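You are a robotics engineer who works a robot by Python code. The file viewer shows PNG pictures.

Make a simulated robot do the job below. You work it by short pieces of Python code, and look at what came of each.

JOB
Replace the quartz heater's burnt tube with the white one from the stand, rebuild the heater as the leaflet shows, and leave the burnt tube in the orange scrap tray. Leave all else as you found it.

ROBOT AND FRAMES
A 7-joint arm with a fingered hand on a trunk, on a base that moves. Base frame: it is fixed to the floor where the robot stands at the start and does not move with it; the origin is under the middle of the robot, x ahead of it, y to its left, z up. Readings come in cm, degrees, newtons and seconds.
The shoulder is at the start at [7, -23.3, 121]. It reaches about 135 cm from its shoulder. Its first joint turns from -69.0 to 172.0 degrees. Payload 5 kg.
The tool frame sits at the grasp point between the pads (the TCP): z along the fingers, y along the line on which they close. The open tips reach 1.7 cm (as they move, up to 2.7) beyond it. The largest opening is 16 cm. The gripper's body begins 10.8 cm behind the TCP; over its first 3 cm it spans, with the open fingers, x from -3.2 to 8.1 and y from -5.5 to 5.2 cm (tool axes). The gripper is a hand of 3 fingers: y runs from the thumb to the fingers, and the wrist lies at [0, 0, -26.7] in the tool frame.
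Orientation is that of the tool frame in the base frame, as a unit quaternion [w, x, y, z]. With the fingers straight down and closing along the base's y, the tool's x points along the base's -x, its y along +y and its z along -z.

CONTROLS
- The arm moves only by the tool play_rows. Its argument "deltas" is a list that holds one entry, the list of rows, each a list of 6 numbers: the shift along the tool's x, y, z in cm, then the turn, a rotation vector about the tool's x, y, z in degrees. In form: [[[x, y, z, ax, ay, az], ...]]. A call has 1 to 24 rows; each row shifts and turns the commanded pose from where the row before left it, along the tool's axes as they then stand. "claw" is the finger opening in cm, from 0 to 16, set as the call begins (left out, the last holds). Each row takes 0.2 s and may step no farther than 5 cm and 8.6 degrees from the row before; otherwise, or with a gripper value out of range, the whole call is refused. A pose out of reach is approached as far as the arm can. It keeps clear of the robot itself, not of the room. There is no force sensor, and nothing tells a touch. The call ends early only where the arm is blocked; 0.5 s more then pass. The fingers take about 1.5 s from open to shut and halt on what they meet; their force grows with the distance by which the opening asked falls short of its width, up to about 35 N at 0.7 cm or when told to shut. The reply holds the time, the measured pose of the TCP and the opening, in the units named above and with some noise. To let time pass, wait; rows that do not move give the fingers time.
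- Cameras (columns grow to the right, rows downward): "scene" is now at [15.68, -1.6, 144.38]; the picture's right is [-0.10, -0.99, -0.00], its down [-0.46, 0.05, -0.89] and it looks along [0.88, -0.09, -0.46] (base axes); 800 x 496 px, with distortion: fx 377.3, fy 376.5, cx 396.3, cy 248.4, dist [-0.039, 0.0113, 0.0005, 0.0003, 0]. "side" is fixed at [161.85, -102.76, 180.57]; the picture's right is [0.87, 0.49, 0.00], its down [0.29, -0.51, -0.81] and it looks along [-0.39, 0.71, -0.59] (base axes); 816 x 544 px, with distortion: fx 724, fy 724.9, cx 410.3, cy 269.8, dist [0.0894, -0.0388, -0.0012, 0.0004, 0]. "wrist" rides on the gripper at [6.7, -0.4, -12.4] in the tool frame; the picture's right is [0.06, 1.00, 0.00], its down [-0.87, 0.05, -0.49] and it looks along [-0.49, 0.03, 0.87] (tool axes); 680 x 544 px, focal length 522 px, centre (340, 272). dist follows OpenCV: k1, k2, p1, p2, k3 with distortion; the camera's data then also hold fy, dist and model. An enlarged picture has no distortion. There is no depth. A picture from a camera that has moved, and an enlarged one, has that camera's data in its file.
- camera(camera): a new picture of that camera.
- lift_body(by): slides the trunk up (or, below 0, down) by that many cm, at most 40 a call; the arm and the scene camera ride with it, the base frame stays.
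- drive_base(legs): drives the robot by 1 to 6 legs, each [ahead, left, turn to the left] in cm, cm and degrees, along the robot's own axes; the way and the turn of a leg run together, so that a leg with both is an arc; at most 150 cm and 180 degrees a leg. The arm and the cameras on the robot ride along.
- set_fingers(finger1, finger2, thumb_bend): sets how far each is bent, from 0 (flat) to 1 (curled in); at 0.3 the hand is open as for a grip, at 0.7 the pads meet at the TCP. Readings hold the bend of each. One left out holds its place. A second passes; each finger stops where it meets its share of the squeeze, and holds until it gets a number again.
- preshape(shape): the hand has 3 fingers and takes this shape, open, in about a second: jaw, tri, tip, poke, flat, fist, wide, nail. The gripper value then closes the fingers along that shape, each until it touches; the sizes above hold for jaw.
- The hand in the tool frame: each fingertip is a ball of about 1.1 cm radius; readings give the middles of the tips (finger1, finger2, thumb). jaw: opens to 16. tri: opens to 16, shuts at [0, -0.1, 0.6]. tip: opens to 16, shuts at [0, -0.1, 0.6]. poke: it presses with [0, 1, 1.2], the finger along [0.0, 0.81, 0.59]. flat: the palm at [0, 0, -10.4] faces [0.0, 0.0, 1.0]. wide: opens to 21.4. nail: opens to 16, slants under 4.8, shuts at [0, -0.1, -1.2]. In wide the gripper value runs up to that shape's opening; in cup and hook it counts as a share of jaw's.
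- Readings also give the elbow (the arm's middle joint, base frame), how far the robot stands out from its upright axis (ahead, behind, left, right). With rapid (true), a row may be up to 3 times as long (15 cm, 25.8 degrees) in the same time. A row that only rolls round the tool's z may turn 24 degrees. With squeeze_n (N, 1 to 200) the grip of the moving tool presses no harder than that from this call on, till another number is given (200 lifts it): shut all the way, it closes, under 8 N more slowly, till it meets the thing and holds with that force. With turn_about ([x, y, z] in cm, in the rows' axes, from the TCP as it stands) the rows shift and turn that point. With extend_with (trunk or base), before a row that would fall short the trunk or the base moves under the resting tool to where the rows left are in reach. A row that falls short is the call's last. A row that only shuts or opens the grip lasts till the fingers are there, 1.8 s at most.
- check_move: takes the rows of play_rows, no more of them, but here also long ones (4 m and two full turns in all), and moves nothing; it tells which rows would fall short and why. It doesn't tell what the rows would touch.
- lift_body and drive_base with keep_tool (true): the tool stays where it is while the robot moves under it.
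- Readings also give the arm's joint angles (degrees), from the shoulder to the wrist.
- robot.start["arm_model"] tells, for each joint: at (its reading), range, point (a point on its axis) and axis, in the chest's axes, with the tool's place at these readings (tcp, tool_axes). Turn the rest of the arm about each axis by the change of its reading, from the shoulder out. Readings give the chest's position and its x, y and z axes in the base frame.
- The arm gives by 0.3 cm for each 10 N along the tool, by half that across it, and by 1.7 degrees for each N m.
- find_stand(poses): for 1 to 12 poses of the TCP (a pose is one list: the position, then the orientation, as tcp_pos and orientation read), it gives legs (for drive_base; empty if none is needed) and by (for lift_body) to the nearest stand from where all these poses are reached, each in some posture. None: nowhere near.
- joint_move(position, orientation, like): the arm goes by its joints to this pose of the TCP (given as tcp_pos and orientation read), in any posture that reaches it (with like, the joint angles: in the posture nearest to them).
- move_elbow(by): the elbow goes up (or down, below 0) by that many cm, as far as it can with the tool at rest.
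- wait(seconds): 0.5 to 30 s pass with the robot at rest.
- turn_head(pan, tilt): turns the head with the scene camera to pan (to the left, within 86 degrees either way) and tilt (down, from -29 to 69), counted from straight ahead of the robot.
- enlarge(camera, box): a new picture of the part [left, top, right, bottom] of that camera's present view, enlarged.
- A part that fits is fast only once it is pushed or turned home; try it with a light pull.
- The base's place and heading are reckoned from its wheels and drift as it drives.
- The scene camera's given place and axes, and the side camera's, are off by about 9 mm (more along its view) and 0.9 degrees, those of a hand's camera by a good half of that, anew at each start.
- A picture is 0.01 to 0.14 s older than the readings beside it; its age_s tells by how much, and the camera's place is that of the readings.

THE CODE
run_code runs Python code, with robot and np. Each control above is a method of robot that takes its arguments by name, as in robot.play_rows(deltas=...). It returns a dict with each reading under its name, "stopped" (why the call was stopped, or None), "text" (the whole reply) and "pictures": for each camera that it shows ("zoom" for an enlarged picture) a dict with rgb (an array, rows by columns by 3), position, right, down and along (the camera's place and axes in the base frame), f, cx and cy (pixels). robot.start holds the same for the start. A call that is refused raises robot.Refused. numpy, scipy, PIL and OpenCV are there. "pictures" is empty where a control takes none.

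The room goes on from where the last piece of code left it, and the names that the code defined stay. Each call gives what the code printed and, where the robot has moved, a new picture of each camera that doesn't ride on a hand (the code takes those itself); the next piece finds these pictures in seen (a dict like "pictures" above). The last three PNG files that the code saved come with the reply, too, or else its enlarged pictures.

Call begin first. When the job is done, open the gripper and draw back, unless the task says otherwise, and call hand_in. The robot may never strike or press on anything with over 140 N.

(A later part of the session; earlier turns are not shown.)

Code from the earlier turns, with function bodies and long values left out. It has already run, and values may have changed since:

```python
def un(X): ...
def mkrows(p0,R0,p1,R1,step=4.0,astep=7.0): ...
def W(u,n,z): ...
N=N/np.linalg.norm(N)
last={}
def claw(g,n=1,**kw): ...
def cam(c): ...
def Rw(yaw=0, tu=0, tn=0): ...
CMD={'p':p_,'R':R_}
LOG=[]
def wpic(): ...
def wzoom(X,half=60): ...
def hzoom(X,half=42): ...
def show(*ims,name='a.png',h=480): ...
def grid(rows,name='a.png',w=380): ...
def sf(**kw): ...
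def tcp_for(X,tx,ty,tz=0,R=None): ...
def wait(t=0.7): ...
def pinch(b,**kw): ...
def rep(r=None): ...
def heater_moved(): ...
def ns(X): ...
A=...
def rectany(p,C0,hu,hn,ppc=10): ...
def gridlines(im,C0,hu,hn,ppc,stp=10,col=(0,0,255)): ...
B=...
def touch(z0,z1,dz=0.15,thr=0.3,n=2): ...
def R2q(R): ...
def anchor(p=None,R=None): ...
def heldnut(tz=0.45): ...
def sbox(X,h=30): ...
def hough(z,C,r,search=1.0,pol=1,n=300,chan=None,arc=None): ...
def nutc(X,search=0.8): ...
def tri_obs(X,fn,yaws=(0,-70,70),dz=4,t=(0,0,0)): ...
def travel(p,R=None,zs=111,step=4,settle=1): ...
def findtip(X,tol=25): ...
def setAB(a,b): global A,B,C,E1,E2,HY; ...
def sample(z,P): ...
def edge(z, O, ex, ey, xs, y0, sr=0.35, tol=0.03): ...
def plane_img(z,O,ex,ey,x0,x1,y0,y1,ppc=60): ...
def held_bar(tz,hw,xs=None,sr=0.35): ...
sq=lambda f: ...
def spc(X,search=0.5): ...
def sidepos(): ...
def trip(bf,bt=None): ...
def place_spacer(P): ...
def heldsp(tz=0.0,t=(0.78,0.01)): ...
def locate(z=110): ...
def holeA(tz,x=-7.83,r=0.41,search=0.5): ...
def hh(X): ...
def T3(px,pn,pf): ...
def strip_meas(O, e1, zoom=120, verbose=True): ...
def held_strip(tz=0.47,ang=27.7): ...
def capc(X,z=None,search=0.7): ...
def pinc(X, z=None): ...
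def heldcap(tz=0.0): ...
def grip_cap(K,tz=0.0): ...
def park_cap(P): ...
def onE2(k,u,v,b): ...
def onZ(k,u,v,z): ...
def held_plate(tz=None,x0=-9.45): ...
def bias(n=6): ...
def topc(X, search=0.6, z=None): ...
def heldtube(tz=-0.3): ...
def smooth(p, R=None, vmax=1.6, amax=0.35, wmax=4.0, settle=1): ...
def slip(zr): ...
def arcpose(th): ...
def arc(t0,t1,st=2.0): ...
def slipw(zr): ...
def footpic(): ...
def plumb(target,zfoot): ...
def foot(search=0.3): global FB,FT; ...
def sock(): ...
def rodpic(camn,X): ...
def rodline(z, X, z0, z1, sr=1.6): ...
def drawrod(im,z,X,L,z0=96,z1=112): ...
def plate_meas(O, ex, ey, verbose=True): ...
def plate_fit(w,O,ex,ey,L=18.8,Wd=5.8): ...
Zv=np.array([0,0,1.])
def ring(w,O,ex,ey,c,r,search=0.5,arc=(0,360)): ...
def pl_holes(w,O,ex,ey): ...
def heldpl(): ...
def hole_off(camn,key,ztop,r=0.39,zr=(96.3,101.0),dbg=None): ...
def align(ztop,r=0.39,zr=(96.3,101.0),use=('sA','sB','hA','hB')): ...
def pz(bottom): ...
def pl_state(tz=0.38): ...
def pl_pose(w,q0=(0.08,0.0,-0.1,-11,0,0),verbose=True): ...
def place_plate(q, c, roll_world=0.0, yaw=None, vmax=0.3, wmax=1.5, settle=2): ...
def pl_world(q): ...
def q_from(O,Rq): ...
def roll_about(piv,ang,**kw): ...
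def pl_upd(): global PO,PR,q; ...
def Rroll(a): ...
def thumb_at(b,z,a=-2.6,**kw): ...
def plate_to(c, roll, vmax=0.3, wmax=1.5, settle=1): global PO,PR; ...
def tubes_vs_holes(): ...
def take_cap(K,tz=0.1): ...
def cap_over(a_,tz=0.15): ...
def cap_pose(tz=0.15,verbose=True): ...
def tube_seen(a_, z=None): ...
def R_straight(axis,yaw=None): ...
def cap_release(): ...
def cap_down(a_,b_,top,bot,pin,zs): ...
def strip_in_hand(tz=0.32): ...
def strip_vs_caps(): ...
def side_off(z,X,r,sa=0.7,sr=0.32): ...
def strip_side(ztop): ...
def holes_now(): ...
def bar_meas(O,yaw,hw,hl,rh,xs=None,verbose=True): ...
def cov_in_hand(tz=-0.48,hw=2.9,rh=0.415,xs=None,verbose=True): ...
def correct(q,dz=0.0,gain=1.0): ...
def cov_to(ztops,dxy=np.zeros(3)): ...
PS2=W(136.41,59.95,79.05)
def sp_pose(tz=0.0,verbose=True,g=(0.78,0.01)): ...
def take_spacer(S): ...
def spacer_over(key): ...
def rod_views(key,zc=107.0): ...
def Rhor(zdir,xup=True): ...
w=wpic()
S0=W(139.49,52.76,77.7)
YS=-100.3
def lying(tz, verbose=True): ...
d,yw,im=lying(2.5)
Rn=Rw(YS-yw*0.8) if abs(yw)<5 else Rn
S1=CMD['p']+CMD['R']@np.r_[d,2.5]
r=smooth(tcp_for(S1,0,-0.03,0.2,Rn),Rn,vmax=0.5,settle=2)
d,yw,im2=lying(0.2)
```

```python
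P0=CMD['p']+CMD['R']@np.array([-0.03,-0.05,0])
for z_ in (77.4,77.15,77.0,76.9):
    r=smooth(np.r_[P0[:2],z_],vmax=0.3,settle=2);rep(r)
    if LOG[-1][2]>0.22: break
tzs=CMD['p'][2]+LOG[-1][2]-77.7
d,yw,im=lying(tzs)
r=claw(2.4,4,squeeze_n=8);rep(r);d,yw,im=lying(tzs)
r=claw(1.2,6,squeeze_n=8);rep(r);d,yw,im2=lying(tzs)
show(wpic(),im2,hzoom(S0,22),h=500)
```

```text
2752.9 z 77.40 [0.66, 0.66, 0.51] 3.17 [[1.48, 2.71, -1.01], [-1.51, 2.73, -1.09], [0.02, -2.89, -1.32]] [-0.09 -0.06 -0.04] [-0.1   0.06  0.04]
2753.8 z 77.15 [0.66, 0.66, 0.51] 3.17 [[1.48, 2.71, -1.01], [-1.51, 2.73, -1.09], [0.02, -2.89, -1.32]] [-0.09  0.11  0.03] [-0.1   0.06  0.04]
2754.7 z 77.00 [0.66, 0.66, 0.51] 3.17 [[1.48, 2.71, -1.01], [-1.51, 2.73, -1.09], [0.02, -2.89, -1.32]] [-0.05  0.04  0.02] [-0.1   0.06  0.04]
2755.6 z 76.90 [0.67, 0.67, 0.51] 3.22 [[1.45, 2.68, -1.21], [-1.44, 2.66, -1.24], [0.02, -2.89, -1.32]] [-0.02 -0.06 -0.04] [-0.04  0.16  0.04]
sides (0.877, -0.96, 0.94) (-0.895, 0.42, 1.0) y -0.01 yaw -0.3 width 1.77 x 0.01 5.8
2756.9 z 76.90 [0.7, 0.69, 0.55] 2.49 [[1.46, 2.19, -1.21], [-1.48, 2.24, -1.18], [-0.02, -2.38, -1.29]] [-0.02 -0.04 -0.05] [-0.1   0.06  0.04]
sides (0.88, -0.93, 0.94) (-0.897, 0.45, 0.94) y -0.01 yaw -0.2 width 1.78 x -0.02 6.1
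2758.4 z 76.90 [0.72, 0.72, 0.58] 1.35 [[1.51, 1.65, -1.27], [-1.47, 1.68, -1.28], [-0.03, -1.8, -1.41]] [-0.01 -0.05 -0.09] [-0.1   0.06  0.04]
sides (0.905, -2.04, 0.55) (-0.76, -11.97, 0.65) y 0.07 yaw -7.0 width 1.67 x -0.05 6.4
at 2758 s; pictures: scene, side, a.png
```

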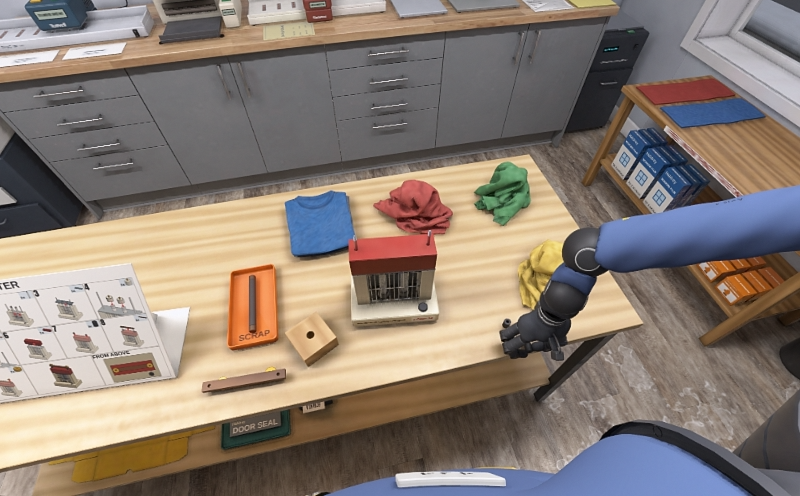

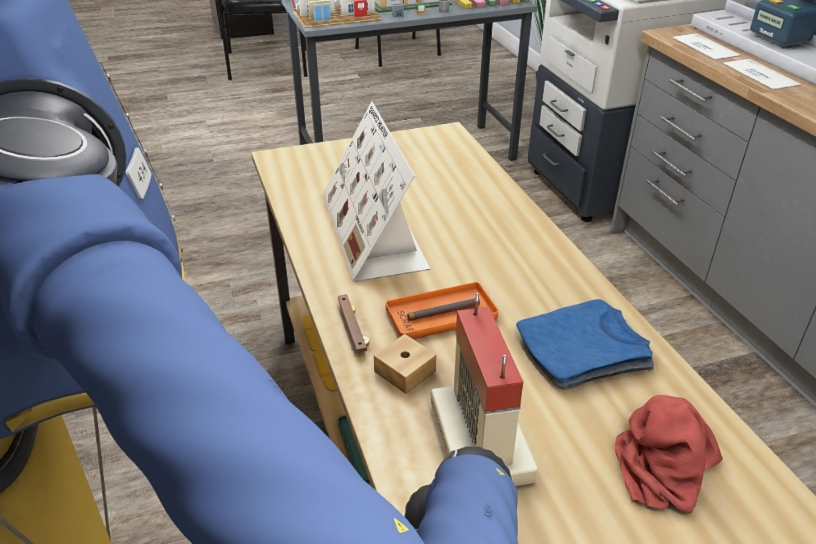

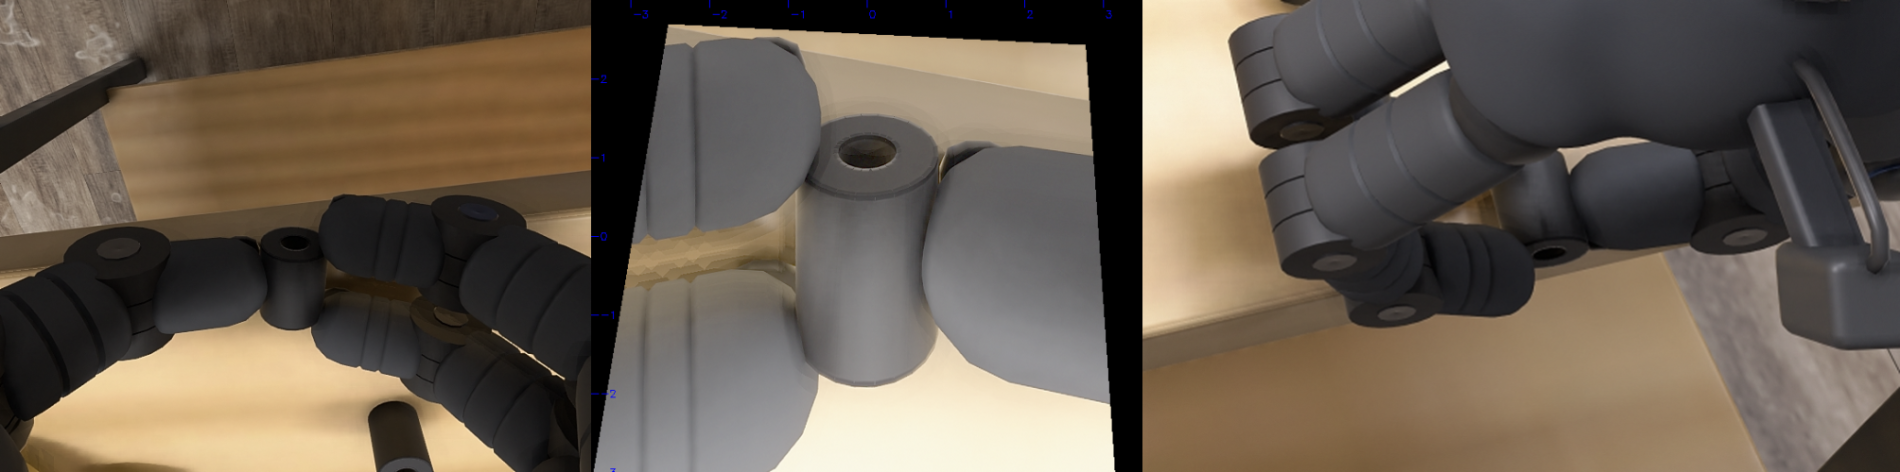

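```python
def lying2(tz):
    R=CMD['R'];O=CMD['p']+tz*R[:,2];z=wzoom(O,100);x,y=R[:,0],R[:,1];z2=dict(z);z2['rgb']=(np.sqrt(z['rgb']/255.)*255).astype(np.uint8)
    c,s=ring(z2,O+1.125*x,y,R[:,2],(0,0),0.42,0.45);c2,s2=ring(z2,O-1.125*x,y,R[:,2],(0,0),0.88,0.45,arc=(215,325))
    print('  bore y,z',(c+[0,tz]).round(2),round(float(s),1),'far rim',(c2+[0,tz]).round(2),round(float(s2),1));return z2
lying2(tzs)
r=claw(0.6,5,squeeze_n=8);rep(r);lying2(tzs)
r=smooth(CMD['p']+W(0.2,2.0,0.03),vmax=0.4,settle=2);rep(r);z1=lying2(tzs)
r=smooth(CMD['p']+0.35*Zv,vmax=0.3,settle=2);rep(r);z2=lying2(tzs)
wait(2);z2=lying2(tzs);rep()
show(z1,z2,hzoom(S0+2*N,22),h=500)
```

```text
bore y,z [ 0.07 -0.88] 6.5 far rim [-0.   -0.84] 13.0
2759.6 z 76.90 [0.72, 0.72, 0.58] 1.31 [[1.51, 1.65, -1.27], [-1.47, 1.68, -1.28], [-0.03, -1.8, -1.41]] [-0.01 -0.05 -0.09] [-0.1   0.06  0.04]
  bore y,z [ 0.02 -0.82] 6.2 far rim [-0.02 -0.84] 12.8
2761.7 z 76.93 [0.72, 0.72, 0.58] 1.31 [[1.51, 1.65, -1.27], [-1.47, 1.68, -1.28], [-0.03, -1.8, -1.41]] [-0.07 -0.09 -0.13] [-0.1   0.06  0.04]
  bore y,z [-0.04 -0.88] 6.0 far rim [-0.02 -0.84] 13.3
2762.8 z 77.28 [0.72, 0.72, 0.58] 1.31 [[1.51, 1.65, -1.27], [-1.47, 1.68, -1.28], [-0.03, -1.8, -1.41]] [-0.1  -0.02  0.05] [-0.04  0.16  0.04]
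  bore y,z [-0.04 -0.88] 6.1 far rim [-0.02 -0.84] 13.1
  bore y,z [-0.03 -0.88] 5.9 far rim [-0.01 -0.83] 13.3
2764.8 z 77.28 [0.72, 0.72, 0.58] 1.21 [[1.51, 1.65, -1.27], [-1.49, 1.58, -1.2], [-0.03, -1.8, -1.41]] [-0.1  -0.02  0.05] [-0.1   0.06  0.04]
at 2765 s; pictures: scene, side, a.png
```

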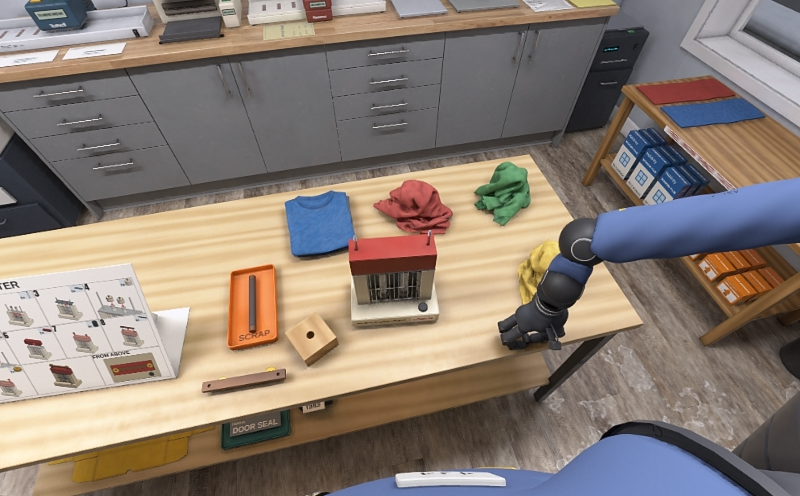

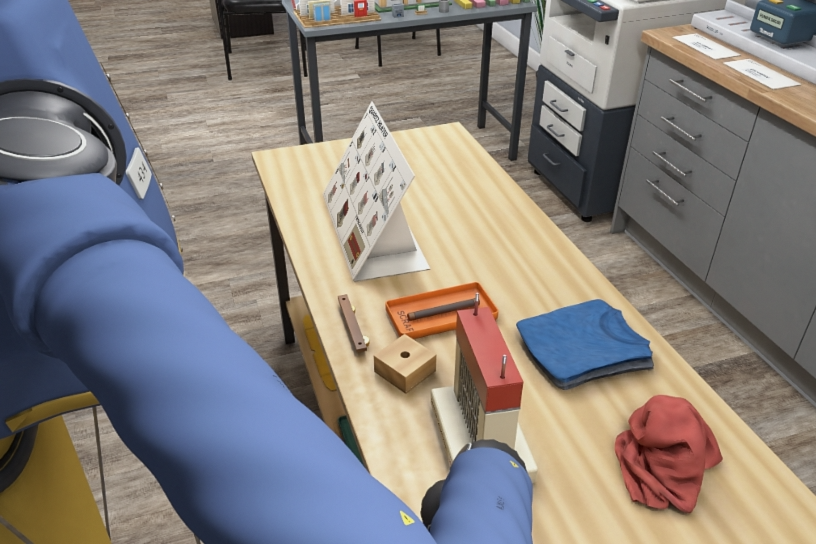

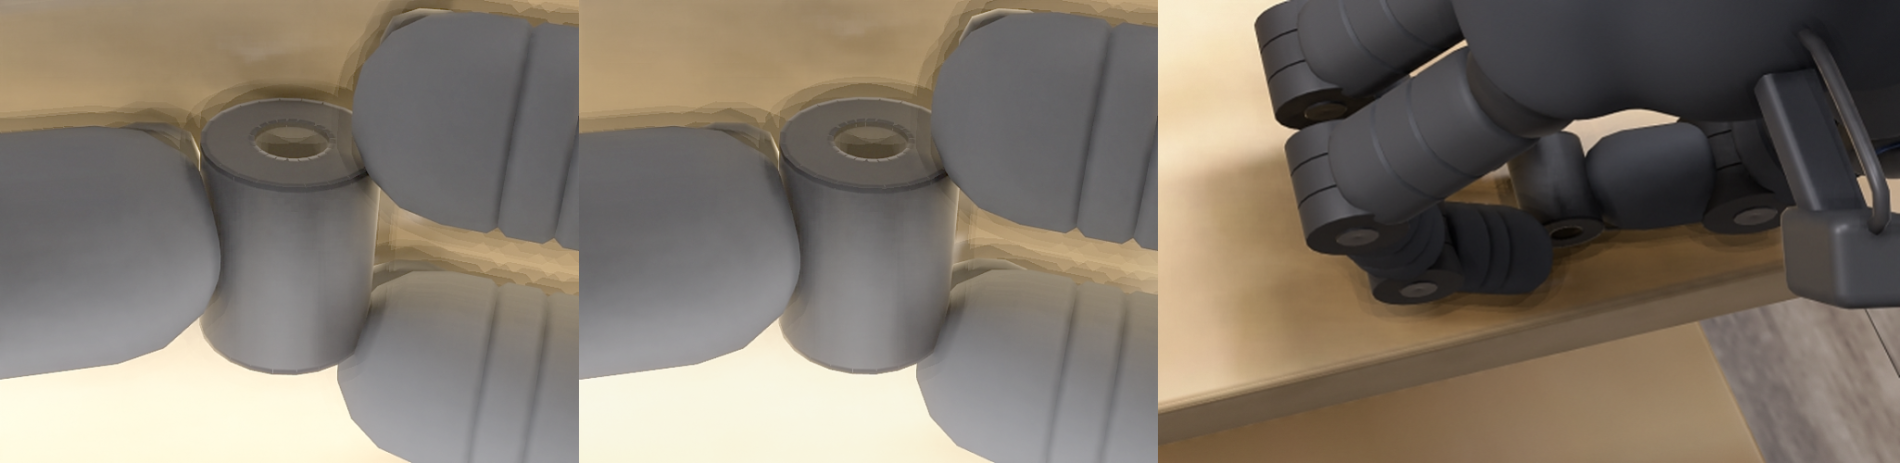

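```python
r=smooth(CMD['p']+W(-0.5,0.3,3.2),vmax=0.8);lying2(tzs)
r=smooth(W(133,68,81),Rw(-75),vmax=1.2,wmax=3);lying2(tzs)
r=smooth(W(134,77,81),Rw(HY),vmax=1.0,wmax=4,settle=1);z1=lying2(tzs);rep()
Rh=Rhor(-E1,False)
Pmid=W(131,76,96)
rows=mkrows(CMD['p'],CMD['R'],Pmid,CMD['R'],5,10)+mkrows(Pmid,CMD['R'],W(128,74,110),Rh,5,10)
print(robot.check_move(deltas=[rows])['text'])
show(z1,wpic())
```

```text
bore y,z [-0.01 -0.84] 7.6 far rim [-0.03 -0.8 ] 13.8
  bore y,z [-0.01 -0.81] 8.0 far rim [-0.01 -0.77] 14.2
  bore y,z [ 0.04 -0.8 ] 6.6 far rim [-0.04 -0.76] 12.1
2776.6 z 81.00 [0.72, 0.72, 0.58] 1.18 [[1.51, 1.65, -1.27], [-1.49, 1.58, -1.2], [-0.02, -1.8, -1.33]] [-0.05  0.06 -0.2 ] [-0.1   0.33 -0.25]
every row is in reach
fingertips at the last pose, as now bent (base frame): [[144.0, -33.1, 108.4], [144.0, -33.1, 111.4], [146.7, -31.0, 109.9]]
at 2777 s; pictures: scene, side, a.png
```

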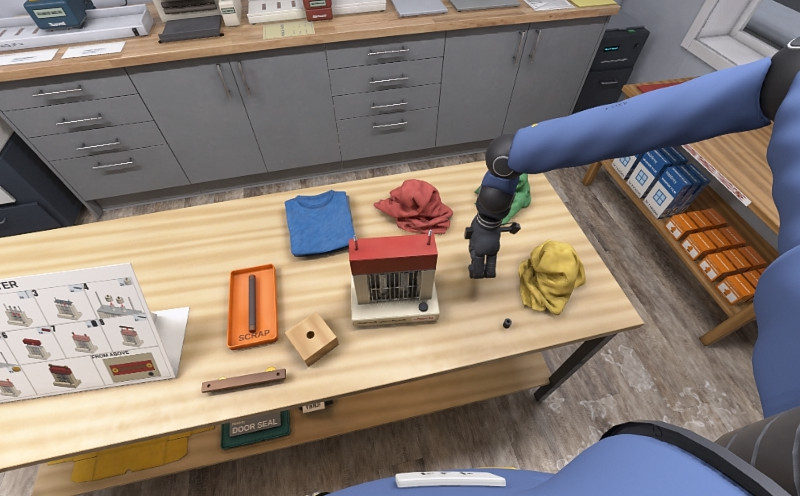

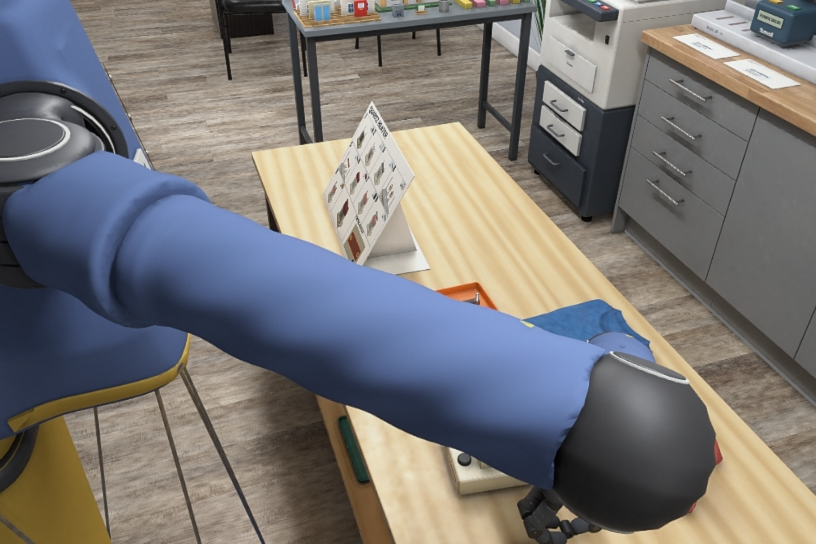

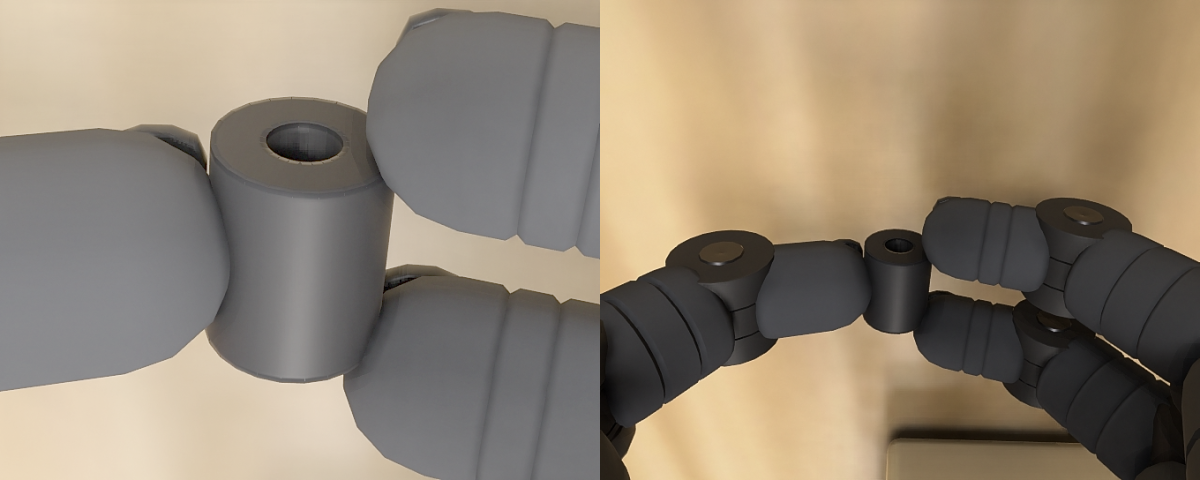

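```python
r=smooth(W(131,76,97),vmax=2.2);lying2(tzs)
r=smooth(W(127,72,111),Rh,vmax=2.0,wmax=6);lying2(tzs)
SX=np.array([1.125,0.0,-0.77])
r=smooth(np.r_[B[:2],109.5]-Rh@SX,Rh,vmax=1.5,settle=0)
r=smooth(np.r_[B[:2],106.7]-Rh@SX,Rh,vmax=0.8,settle=2);rep(r);z1=lying2(-0.78);print(r['joint angles'])
a,b=rod_views('B')
grid([[wzoom(B+1.2*Zv,130),wpic()],[a,b]],w=700)
```

```text
bore y,z [ 0.04 -0.79] 6.1 far rim [-0.03 -0.76] 12.9
  bore y,z [ 0.04 -0.84] 6.2 far rim [-0.02 -0.78] 10.3
2790.4 z 107.83 [0.72, 0.72, 0.58] 1.15 [[1.51, 1.65, -1.27], [-1.44, 1.63, -1.24], [-0.02, -1.8, -1.33]] [-0.16  0.05 -0.11] [-0.07  0.23 -0.14]
  bore y,z [ 0.03 -0.84] 6.7 far rim [-0.05 -0.77] 10.6
[68.7, 69.7, -111.4, 111.7, 16.4, 42.4, -29.4]
at 2790 s; pictures: scene, side, a.png
```

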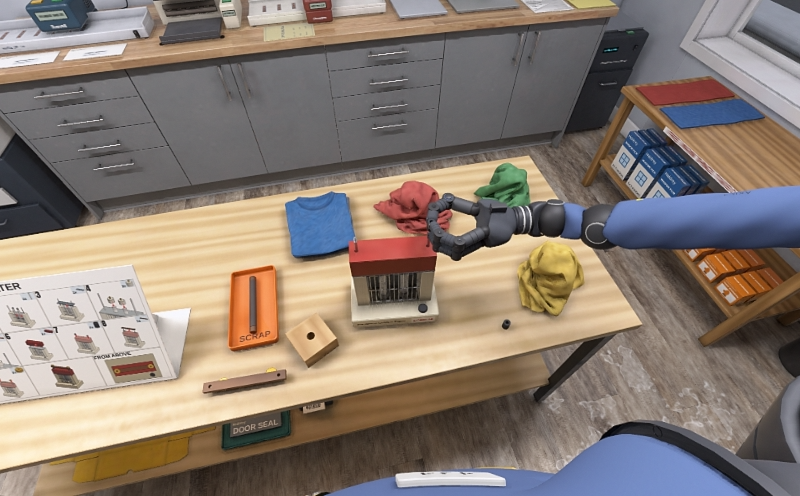

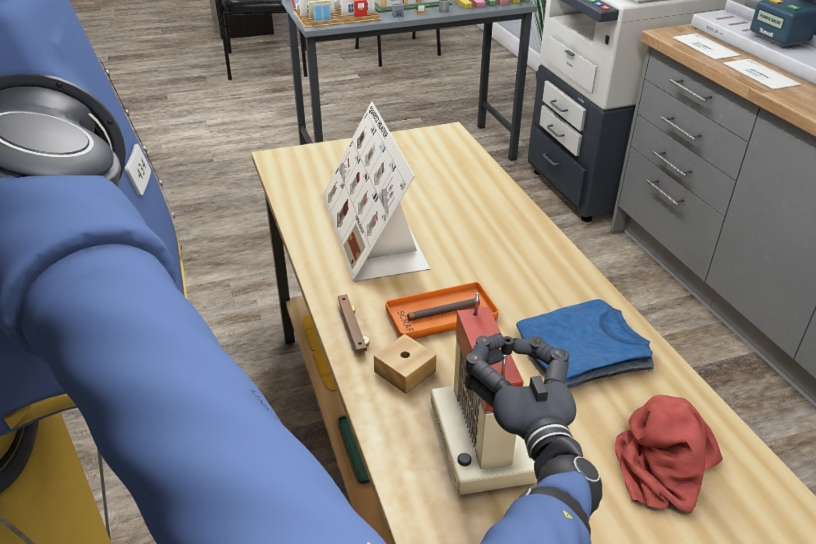

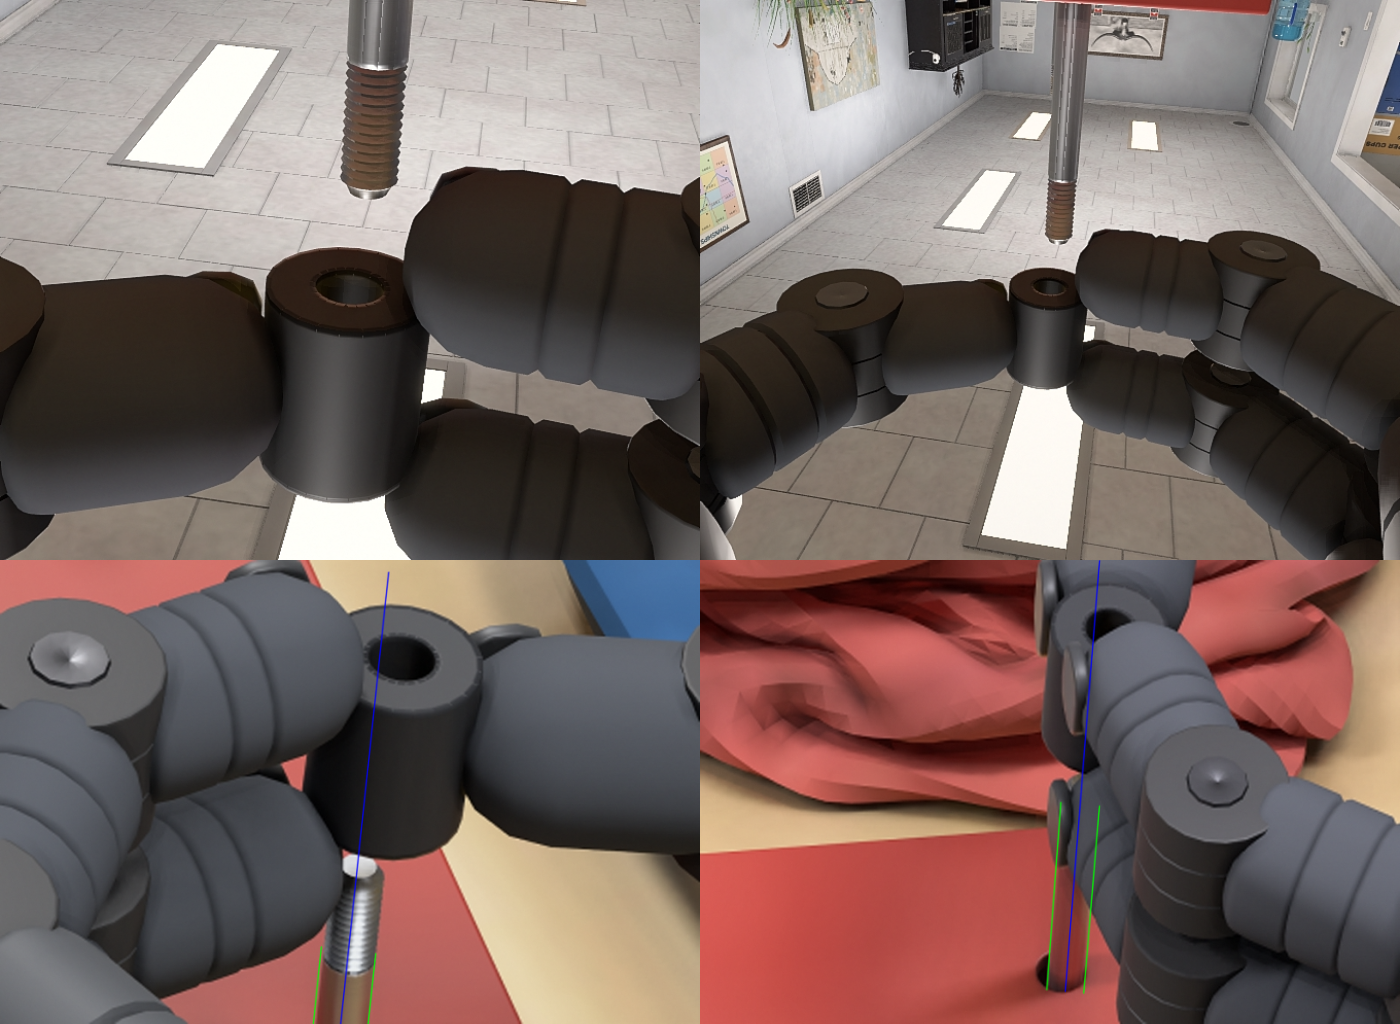

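```python
def sp_align(key,ztop,r=0.42,zr=(101.3,102.6)):
    dbg=[];M=[];y=[]
    for camn in ('side','scene'):
        o,al,e,sc,L=hole_off(camn,key,ztop,r,zr,dbg);M.append([e@E1,e@E2]);y.append(o);print(camn,'across %.3f along %.2f score %.1f'%(o,al,sc),'rod %.2f'%L[0])
    d=np.linalg.solve(M,y);print('off E1,E2',d.round(3));return d,dbg
r=smooth(CMD['p']-0.27*E1-0.11*E2-0.8*Zv,vmax=0.3,settle=2);rep(r);z1=lying2(-0.78)
d,dbg=sp_align('B',105.9+2.25)
a,b=rod_views('B')
grid([[wzoom(B+0.8*Zv,100),dbg[1]],[a,b]],w=700)
```

```text
2792.0 z 107.03 [0.72, 0.72, 0.58] 1.15 [[1.51, 1.65, -1.27], [-1.44, 1.63, -1.24], [-0.02, -1.8, -1.33]] [-0.16  0.17 -0.11] [ 0.01  0.26 -0.07]
  bore y,z [ 0.02 -0.84] 7.0 far rim [-0.05 -0.77] 10.6
side across -0.034 along -0.22 score 7.6 rod -0.71
scene across -0.330 along 0.11 score 5.4 rod 0.90
off E1,E2 [-0.32  0.09]
at 2792 s; pictures: scene, side, a.png
```

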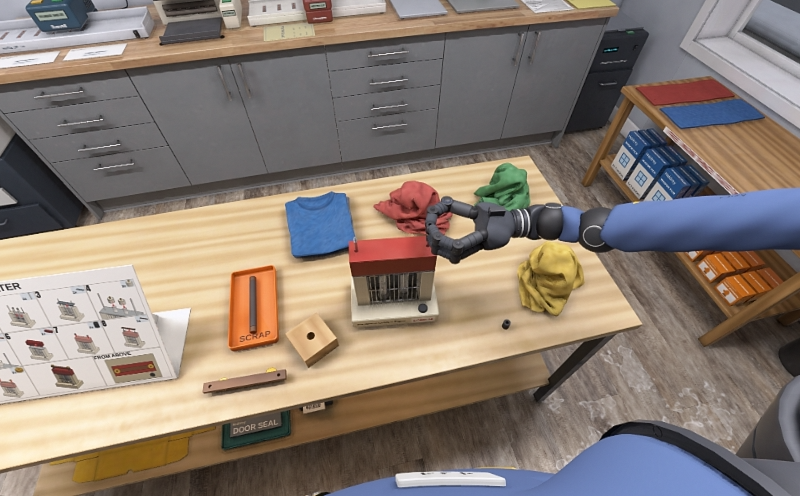

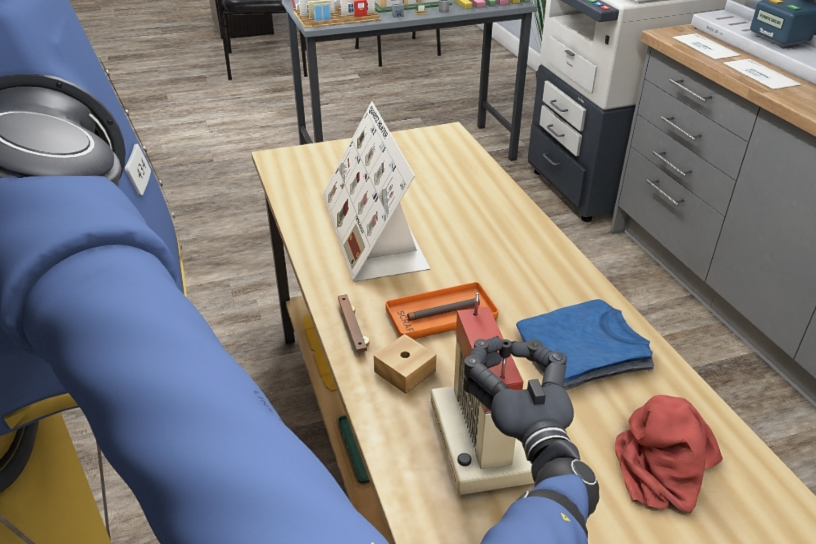

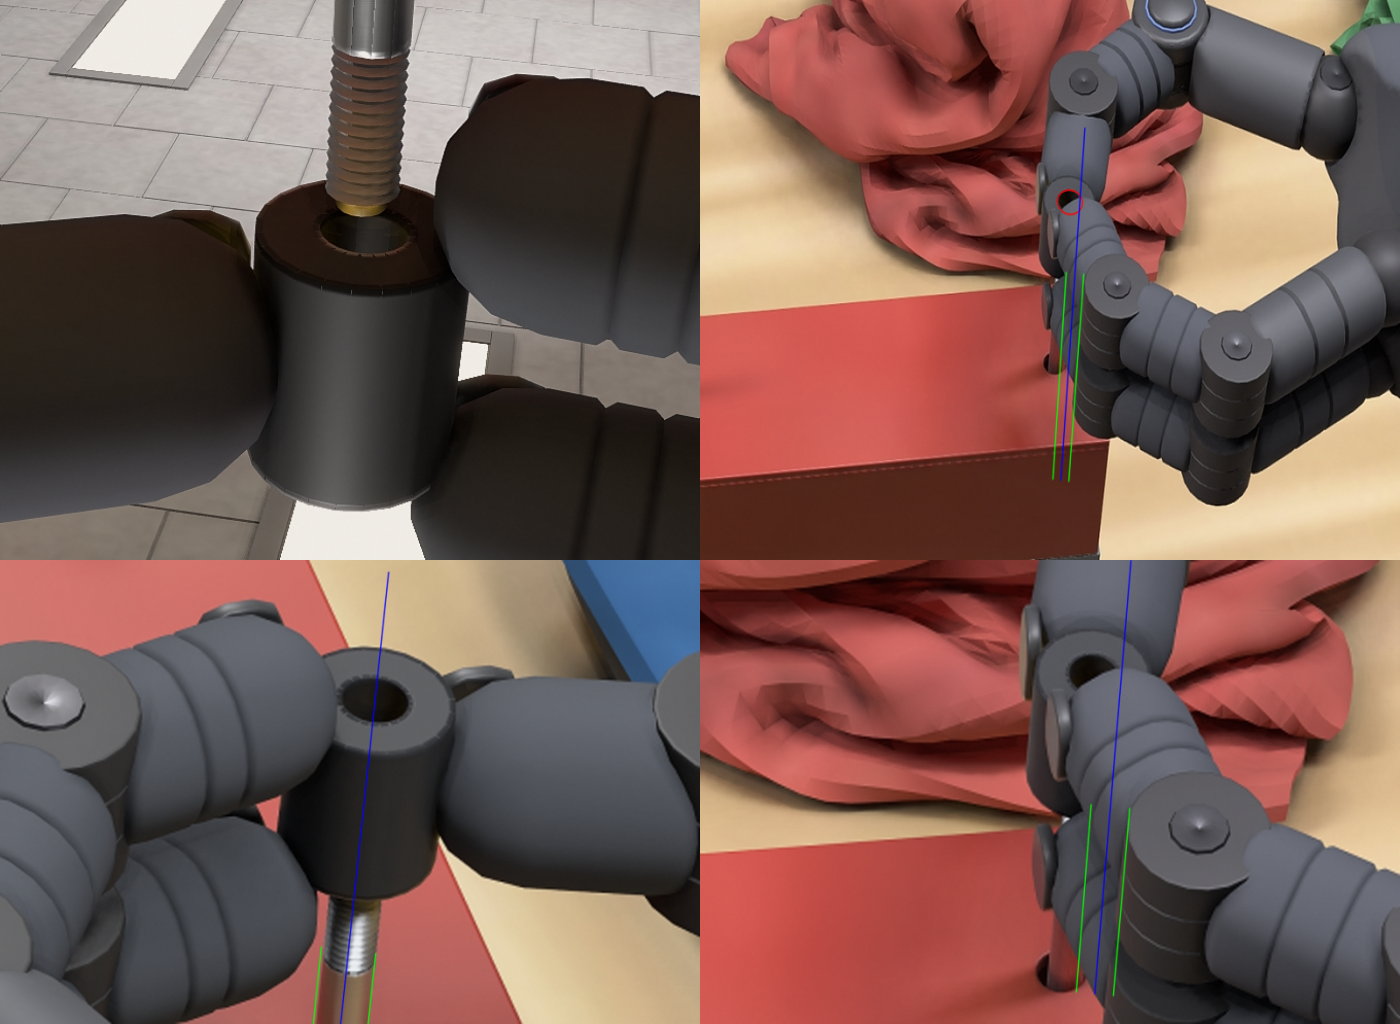

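```python
P0=CMD['p']+0.04*E2-0.02*E1
def rim(tz=-0.78):
    R=CMD['R'];O=CMD['p']+tz*R[:,2];z=wzoom(O,100);x,y=R[:,0],R[:,1];z2=dict(z);z2['rgb']=(np.sqrt(z['rgb']/255.)*255).astype(np.uint8)
    c2,s2=ring(z2,O-1.125*x,y,R[:,2],(0,0),0.88,0.45,arc=(215,325));return c2,s2
ref,_=rim();ims=[]
for zb in (105.55,105.25,104.9,104.5,104.2,103.95,103.7,103.35,103.0):
    r=smooth(np.r_[P0[:2],zb+1.125],vmax=0.3,settle=1);c,s=rim();print(zb,(c-ref).round(2),round(float(s),1),un(LOG[-1][:3]),un(LOG[-1][3:]))
    if zb==104.5: ims.append(wzoom(B-0.5*Zv,100))
    if np.abs(c-ref).max()>0.2 or LOG[-1][2]>0.25: print('STOP');break
ims+=[wzoom(CMD['p']-0.78*CMD['R'][:,2],130),sbox(B-1.5*Zv,20)]
grid([ims],w=620)
```

```text
105.55 [0. 0.] 10.6 [ 0.04  0.14 -0.1 ] [-0.05  0.16 -0.17]
105.25 [0. 0.] 10.6 [-0.01  0.14 -0.18] [ 0.01  0.26 -0.21]
104.9 [0. 0.] 10.5 [-0.09  0.04 -0.12] [ 0.01  0.26 -0.07]
104.5 [0. 0.] 10.4 [-0.08  0.13 -0.25] [-0.07  0.23 -0.14]
104.2 [-0.01 -0.03] 10.3 [-0.02  0.02 -0.18] [-0.05  0.16 -0.17]
103.95 [ 0.02 -0.2 ] 10.0 [-0.1   0.16 -0.03] [ 0.03  0.18 -0.25]
103.7 [-0.04 -0.19] 10.2 [-0.06  0.01 -0.03] [ 0.08  0.28 -0.14]
103.35 [-0.05 -0.21] 10.2 [-0.01 -0.03 -0.1 ] [ 0.05  0.1  -0.07]
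STOP
at 2800 s; pictures: scene, side, a.png
```

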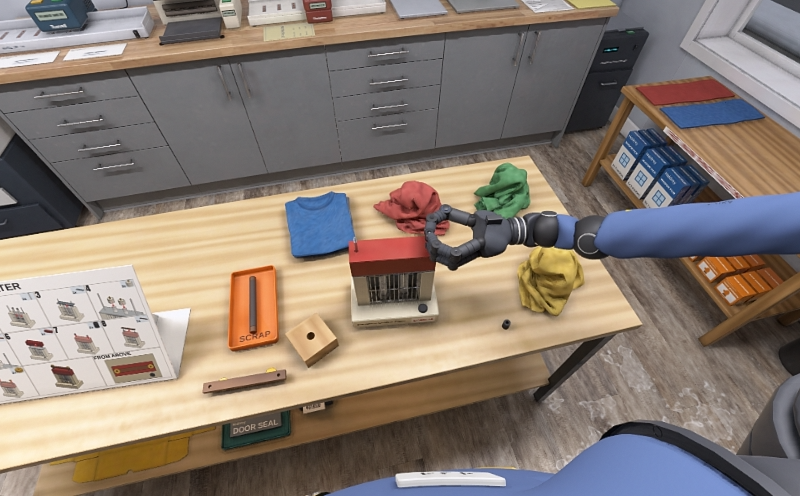

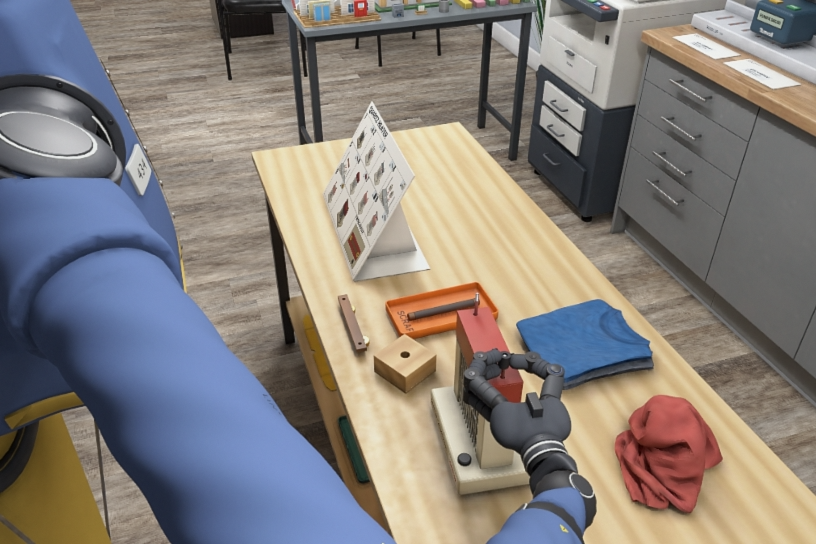

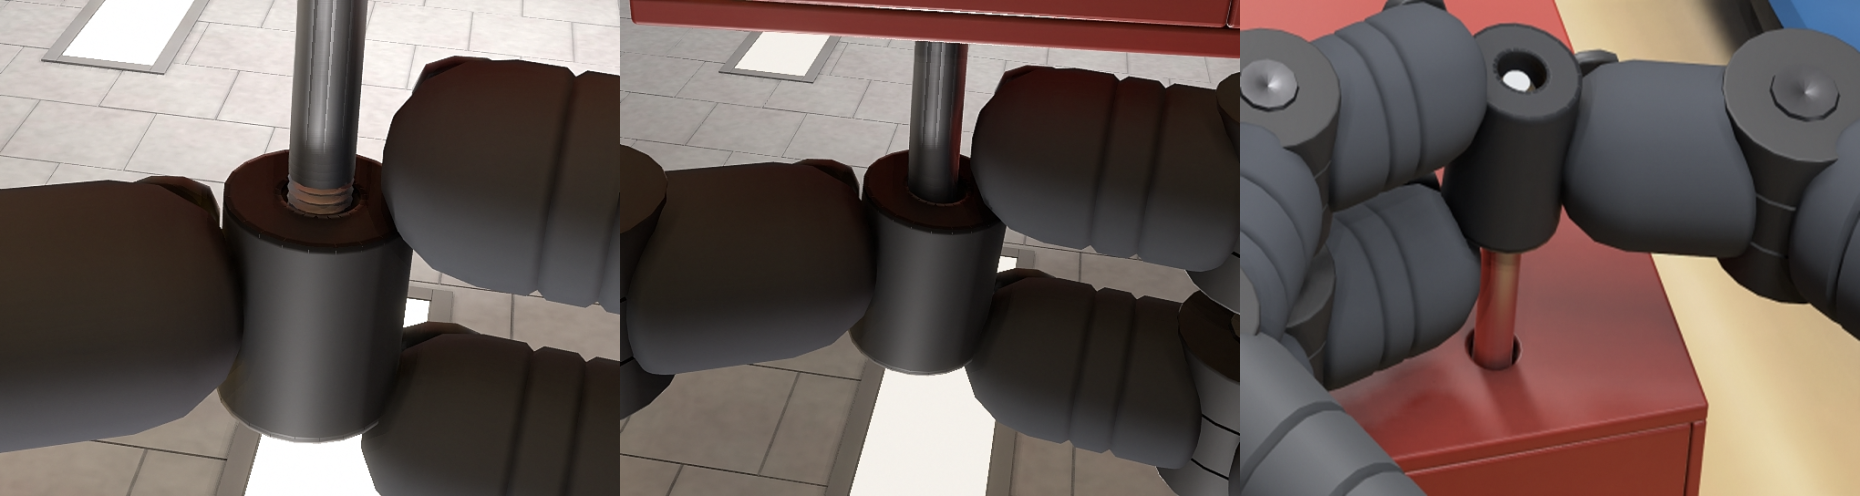

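```python
r=smooth(CMD['p']-0.35*Zv,vmax=0.3,settle=1)
r=claw(2.0,3,squeeze_n=200);r=claw(3.6,4)
r=smooth(CMD['p']+1.5*Zv+1.0*E1,vmax=0.6)
r=smooth(CMD['p']+5*Zv+6*E1,vmax=1.5,settle=1)
print(heater_moved())
grid([[wpic(),sbox(B-2.5*Zv,24),hzoom(B-3*Zv,20)]],w=620)
```

```text
0
at 2808 s; pictures: scene, side, a.png
```

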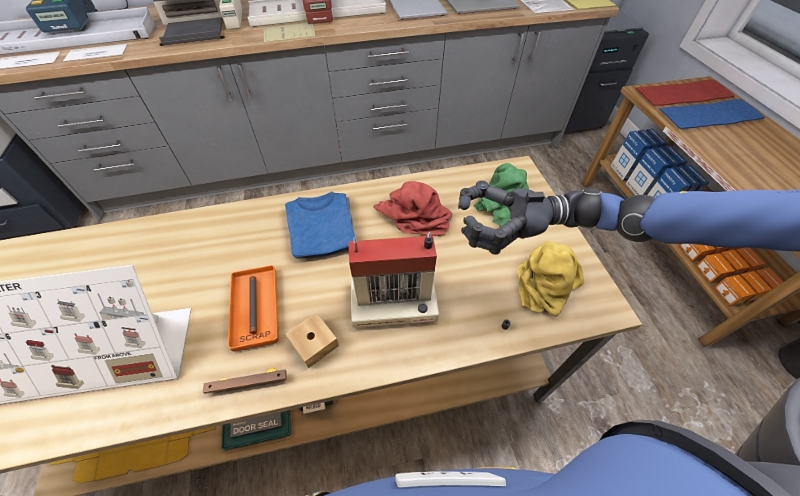

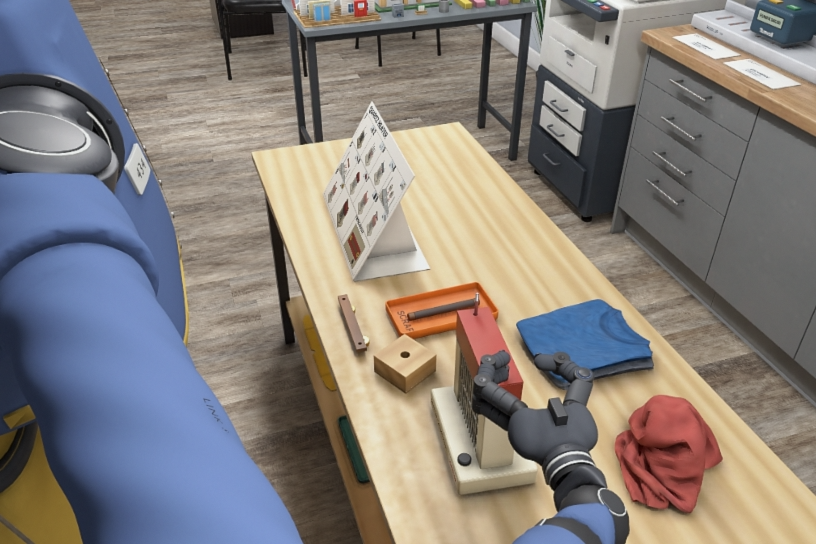

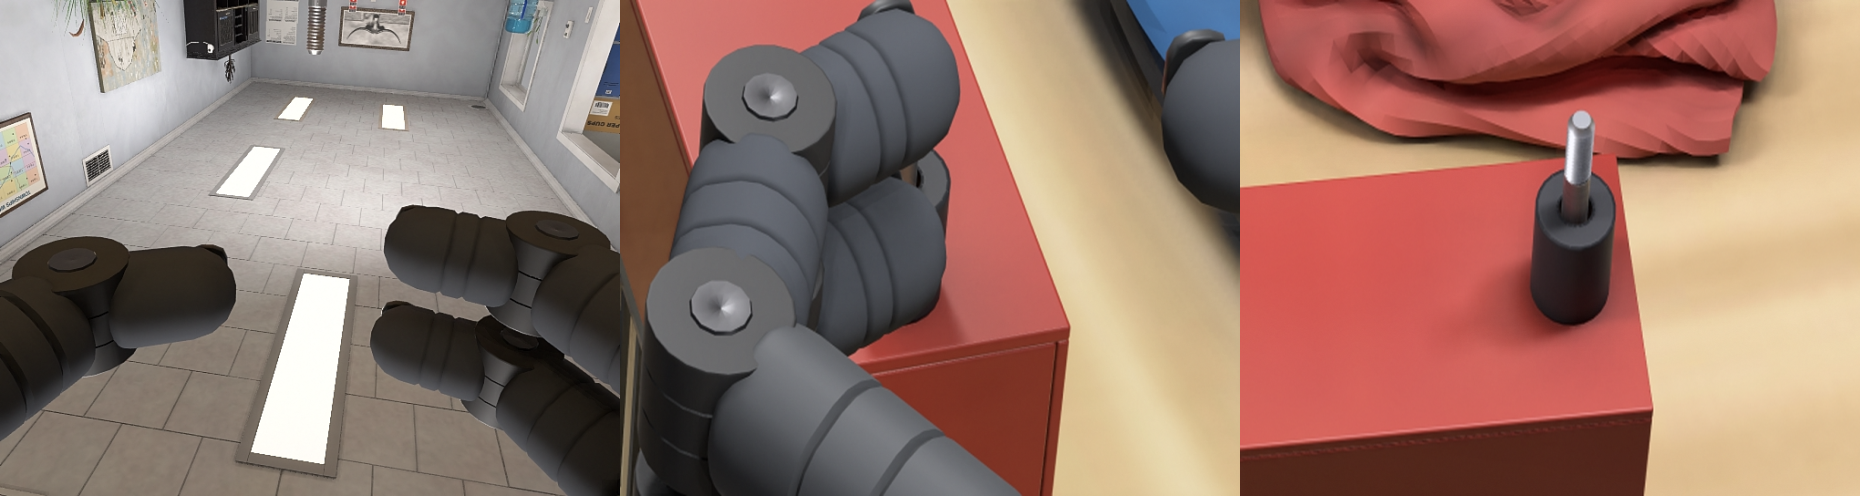

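```python
r=smooth(W(132,72,104),Rw(HY),vmax=2.0,wmax=6)
r=robot.preshape(shape='jaw');last['r']=r;claw(5,6)
Rp_=Rw(HY)
r=smooth(tcp_for(PS2,0.78,0.01,6,Rp_),Rp_,vmax=2.0);anchor()
sf(finger1=0.62,thumb_bend=0.62,finger2=0.6)
c=spc(PS2);print(un(c[0]),c[1:3]);S=c[0];R=CMD['R']
smooth(tcp_for(S,0.76,-0.02,2.8,R),vmax=1.0,settle=2);S=spc(S)[0]
r=smooth(tcp_for(S,0.76,-0.02,-0.05,R),vmax=0.5,settle=2);rep(r);top,bot,im=sp_pose(-0.05)
for k in range(3):
    d=(top[:2]+bot[:2])/2-[0.76,-0.02]
    if np.abs(d).max()<0.05: break
    smooth(CMD['p']+R@np.r_[d*0.8,0],vmax=0.2,settle=2);top,bot,im=sp_pose(-0.05)
for b_ in (0.648,0.662,0.672,0.683):
    r=pinch(b_);rep(r);top,bot,im=sp_pose(-0.05)
r=smooth(CMD['p']+0.35*Zv,vmax=0.2,settle=2);top,bot,im=sp_pose(-0.05)
for k in range(2): wait(2);top,bot,im=sp_pose(-0.05)
rep()
show(wpic(),im)
```

```text
anchor [-0.11  0.01  0.03] [-0.11 -0.03  0.  ] [85.2, 61.6, -122.1, 124.3, -60.1, -21.7, -25.1]
{'finger1': 0.62, 'thumb_bend': 0.62, 'finger2': 0.6} 2825.4 [0.62, 0.6, 0.62] [[1.49, 2.79, 0.72], [-1.52, 2.95, 0.71], [-0.01, -2.82, 0.51]] err [-0.11  0.01  0.03]
[136.84  59.94  79.05] (0.418, 0.82)
2829.6 z 79.00 [0.62, 0.6, 0.62] 4.23 [[1.49, 2.79, 0.72], [-1.52, 2.95, 0.71], [-0.01, -2.82, 0.51]] [-0.07  0.03  0.18] [-0.11 -0.03  0.  ]
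top [ 0.8   0.06 -0.05] bot [0.78 0.06 2.2 ] [ 7.8 11.5] tilt x 0.4 y 0.0
top [ 0.75  0.06 -0.05] bot [0.68 0.05 2.2 ] [ 7.8 11.5] tilt x 1.6 y 0.2
top [ 0.71 -0.03 -0.05] bot [ 0.71 -0.04  2.2 ] [ 8.  11.5] tilt x 0.0 y 0.2
top [ 0.78 -0.13 -0.05] bot [ 0.77 -0.13  2.2 ] [ 7.9 11.5] tilt x 0.2 y 0.2
2833.2 z 79.00 [0.64, 0.6, 0.63] 3.46 [[1.49, 2.32, 0.81], [-1.52, 2.95, 0.71], [0.0, -2.43, 0.47]] [ 0.04 -0.02 -0.01] [-0.11 -0.03  0.  ]
top [ 0.77 -0.12 -0.05] bot [ 0.76 -0.13  2.2 ] [ 7.9 11.3] tilt x 0.2 y 0.2
2834.1 z 79.00 [0.66, 0.6, 0.66] 2.62 [[1.48, 2.01, 0.64], [-1.52, 2.95, 0.71], [-0.04, -2.07, 0.44]] [ 0.04 -0.02 -0.01] [-0.11 -0.03  0.  ]
top [ 0.84 -0.05 -0.05] bot [ 0.78 -0.06  2.2 ] [ 7.9 11.3] tilt x 1.6 y 0.2
2835.5 z 79.00 [0.67, 0.6, 0.68] 2.2 [[1.57, 1.59, 0.68], [-1.52, 2.95, 0.71], [-0.04, -1.82, 0.55]] [ 0.02 -0.01 -0.02] [-0.11 -0.03  0.  ]
top [ 0.87 -0.02 -0.05] bot [0.82 0.03 2.2 ] [ 8.1 11. ] tilt x 1.2 y -1.2
2836.8 z 79.00 [0.68, 0.6, 0.65] 2.39 [[1.44, 1.5, 0.46], [-1.52, 2.95, 0.71], [-0.04, -2.13, 0.39]] [-0.13  0.01  0.06] [-0.11 -0.03  0.  ]
top [ 0.81 -0.12 -0.05] bot [ 0.77 -0.15  2.2 ] [ 8.1 10.4] tilt x 1.0 y 0.8
top [ 0.71 -0.35 -0.05] bot [ 0.71 -0.75  2.2 ] [5.2 7. ] tilt x 0.0 y 10.2
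top [ 0.86 -0.37 -0.05] bot [ 0.73 -0.77  2.2 ] [4.7 6.4] tilt x 3.3 y 10.2
top [ 0.86 -0.37 -0.05] bot [ 0.73 -0.77  2.2 ] [4.7 6.2] tilt x 3.3 y 10.2
2842.3 z 79.35 [0.73, 0.6, 0.6] 1.96 [[1.47, 0.65, 0.16], [-1.52, 2.95, 0.71], [0.03, -2.52, 0.11]] [-0.    0.   -0.04] [-0.11 -0.03  0.  ]
at 2842 s; pictures: scene, side, a.png
```

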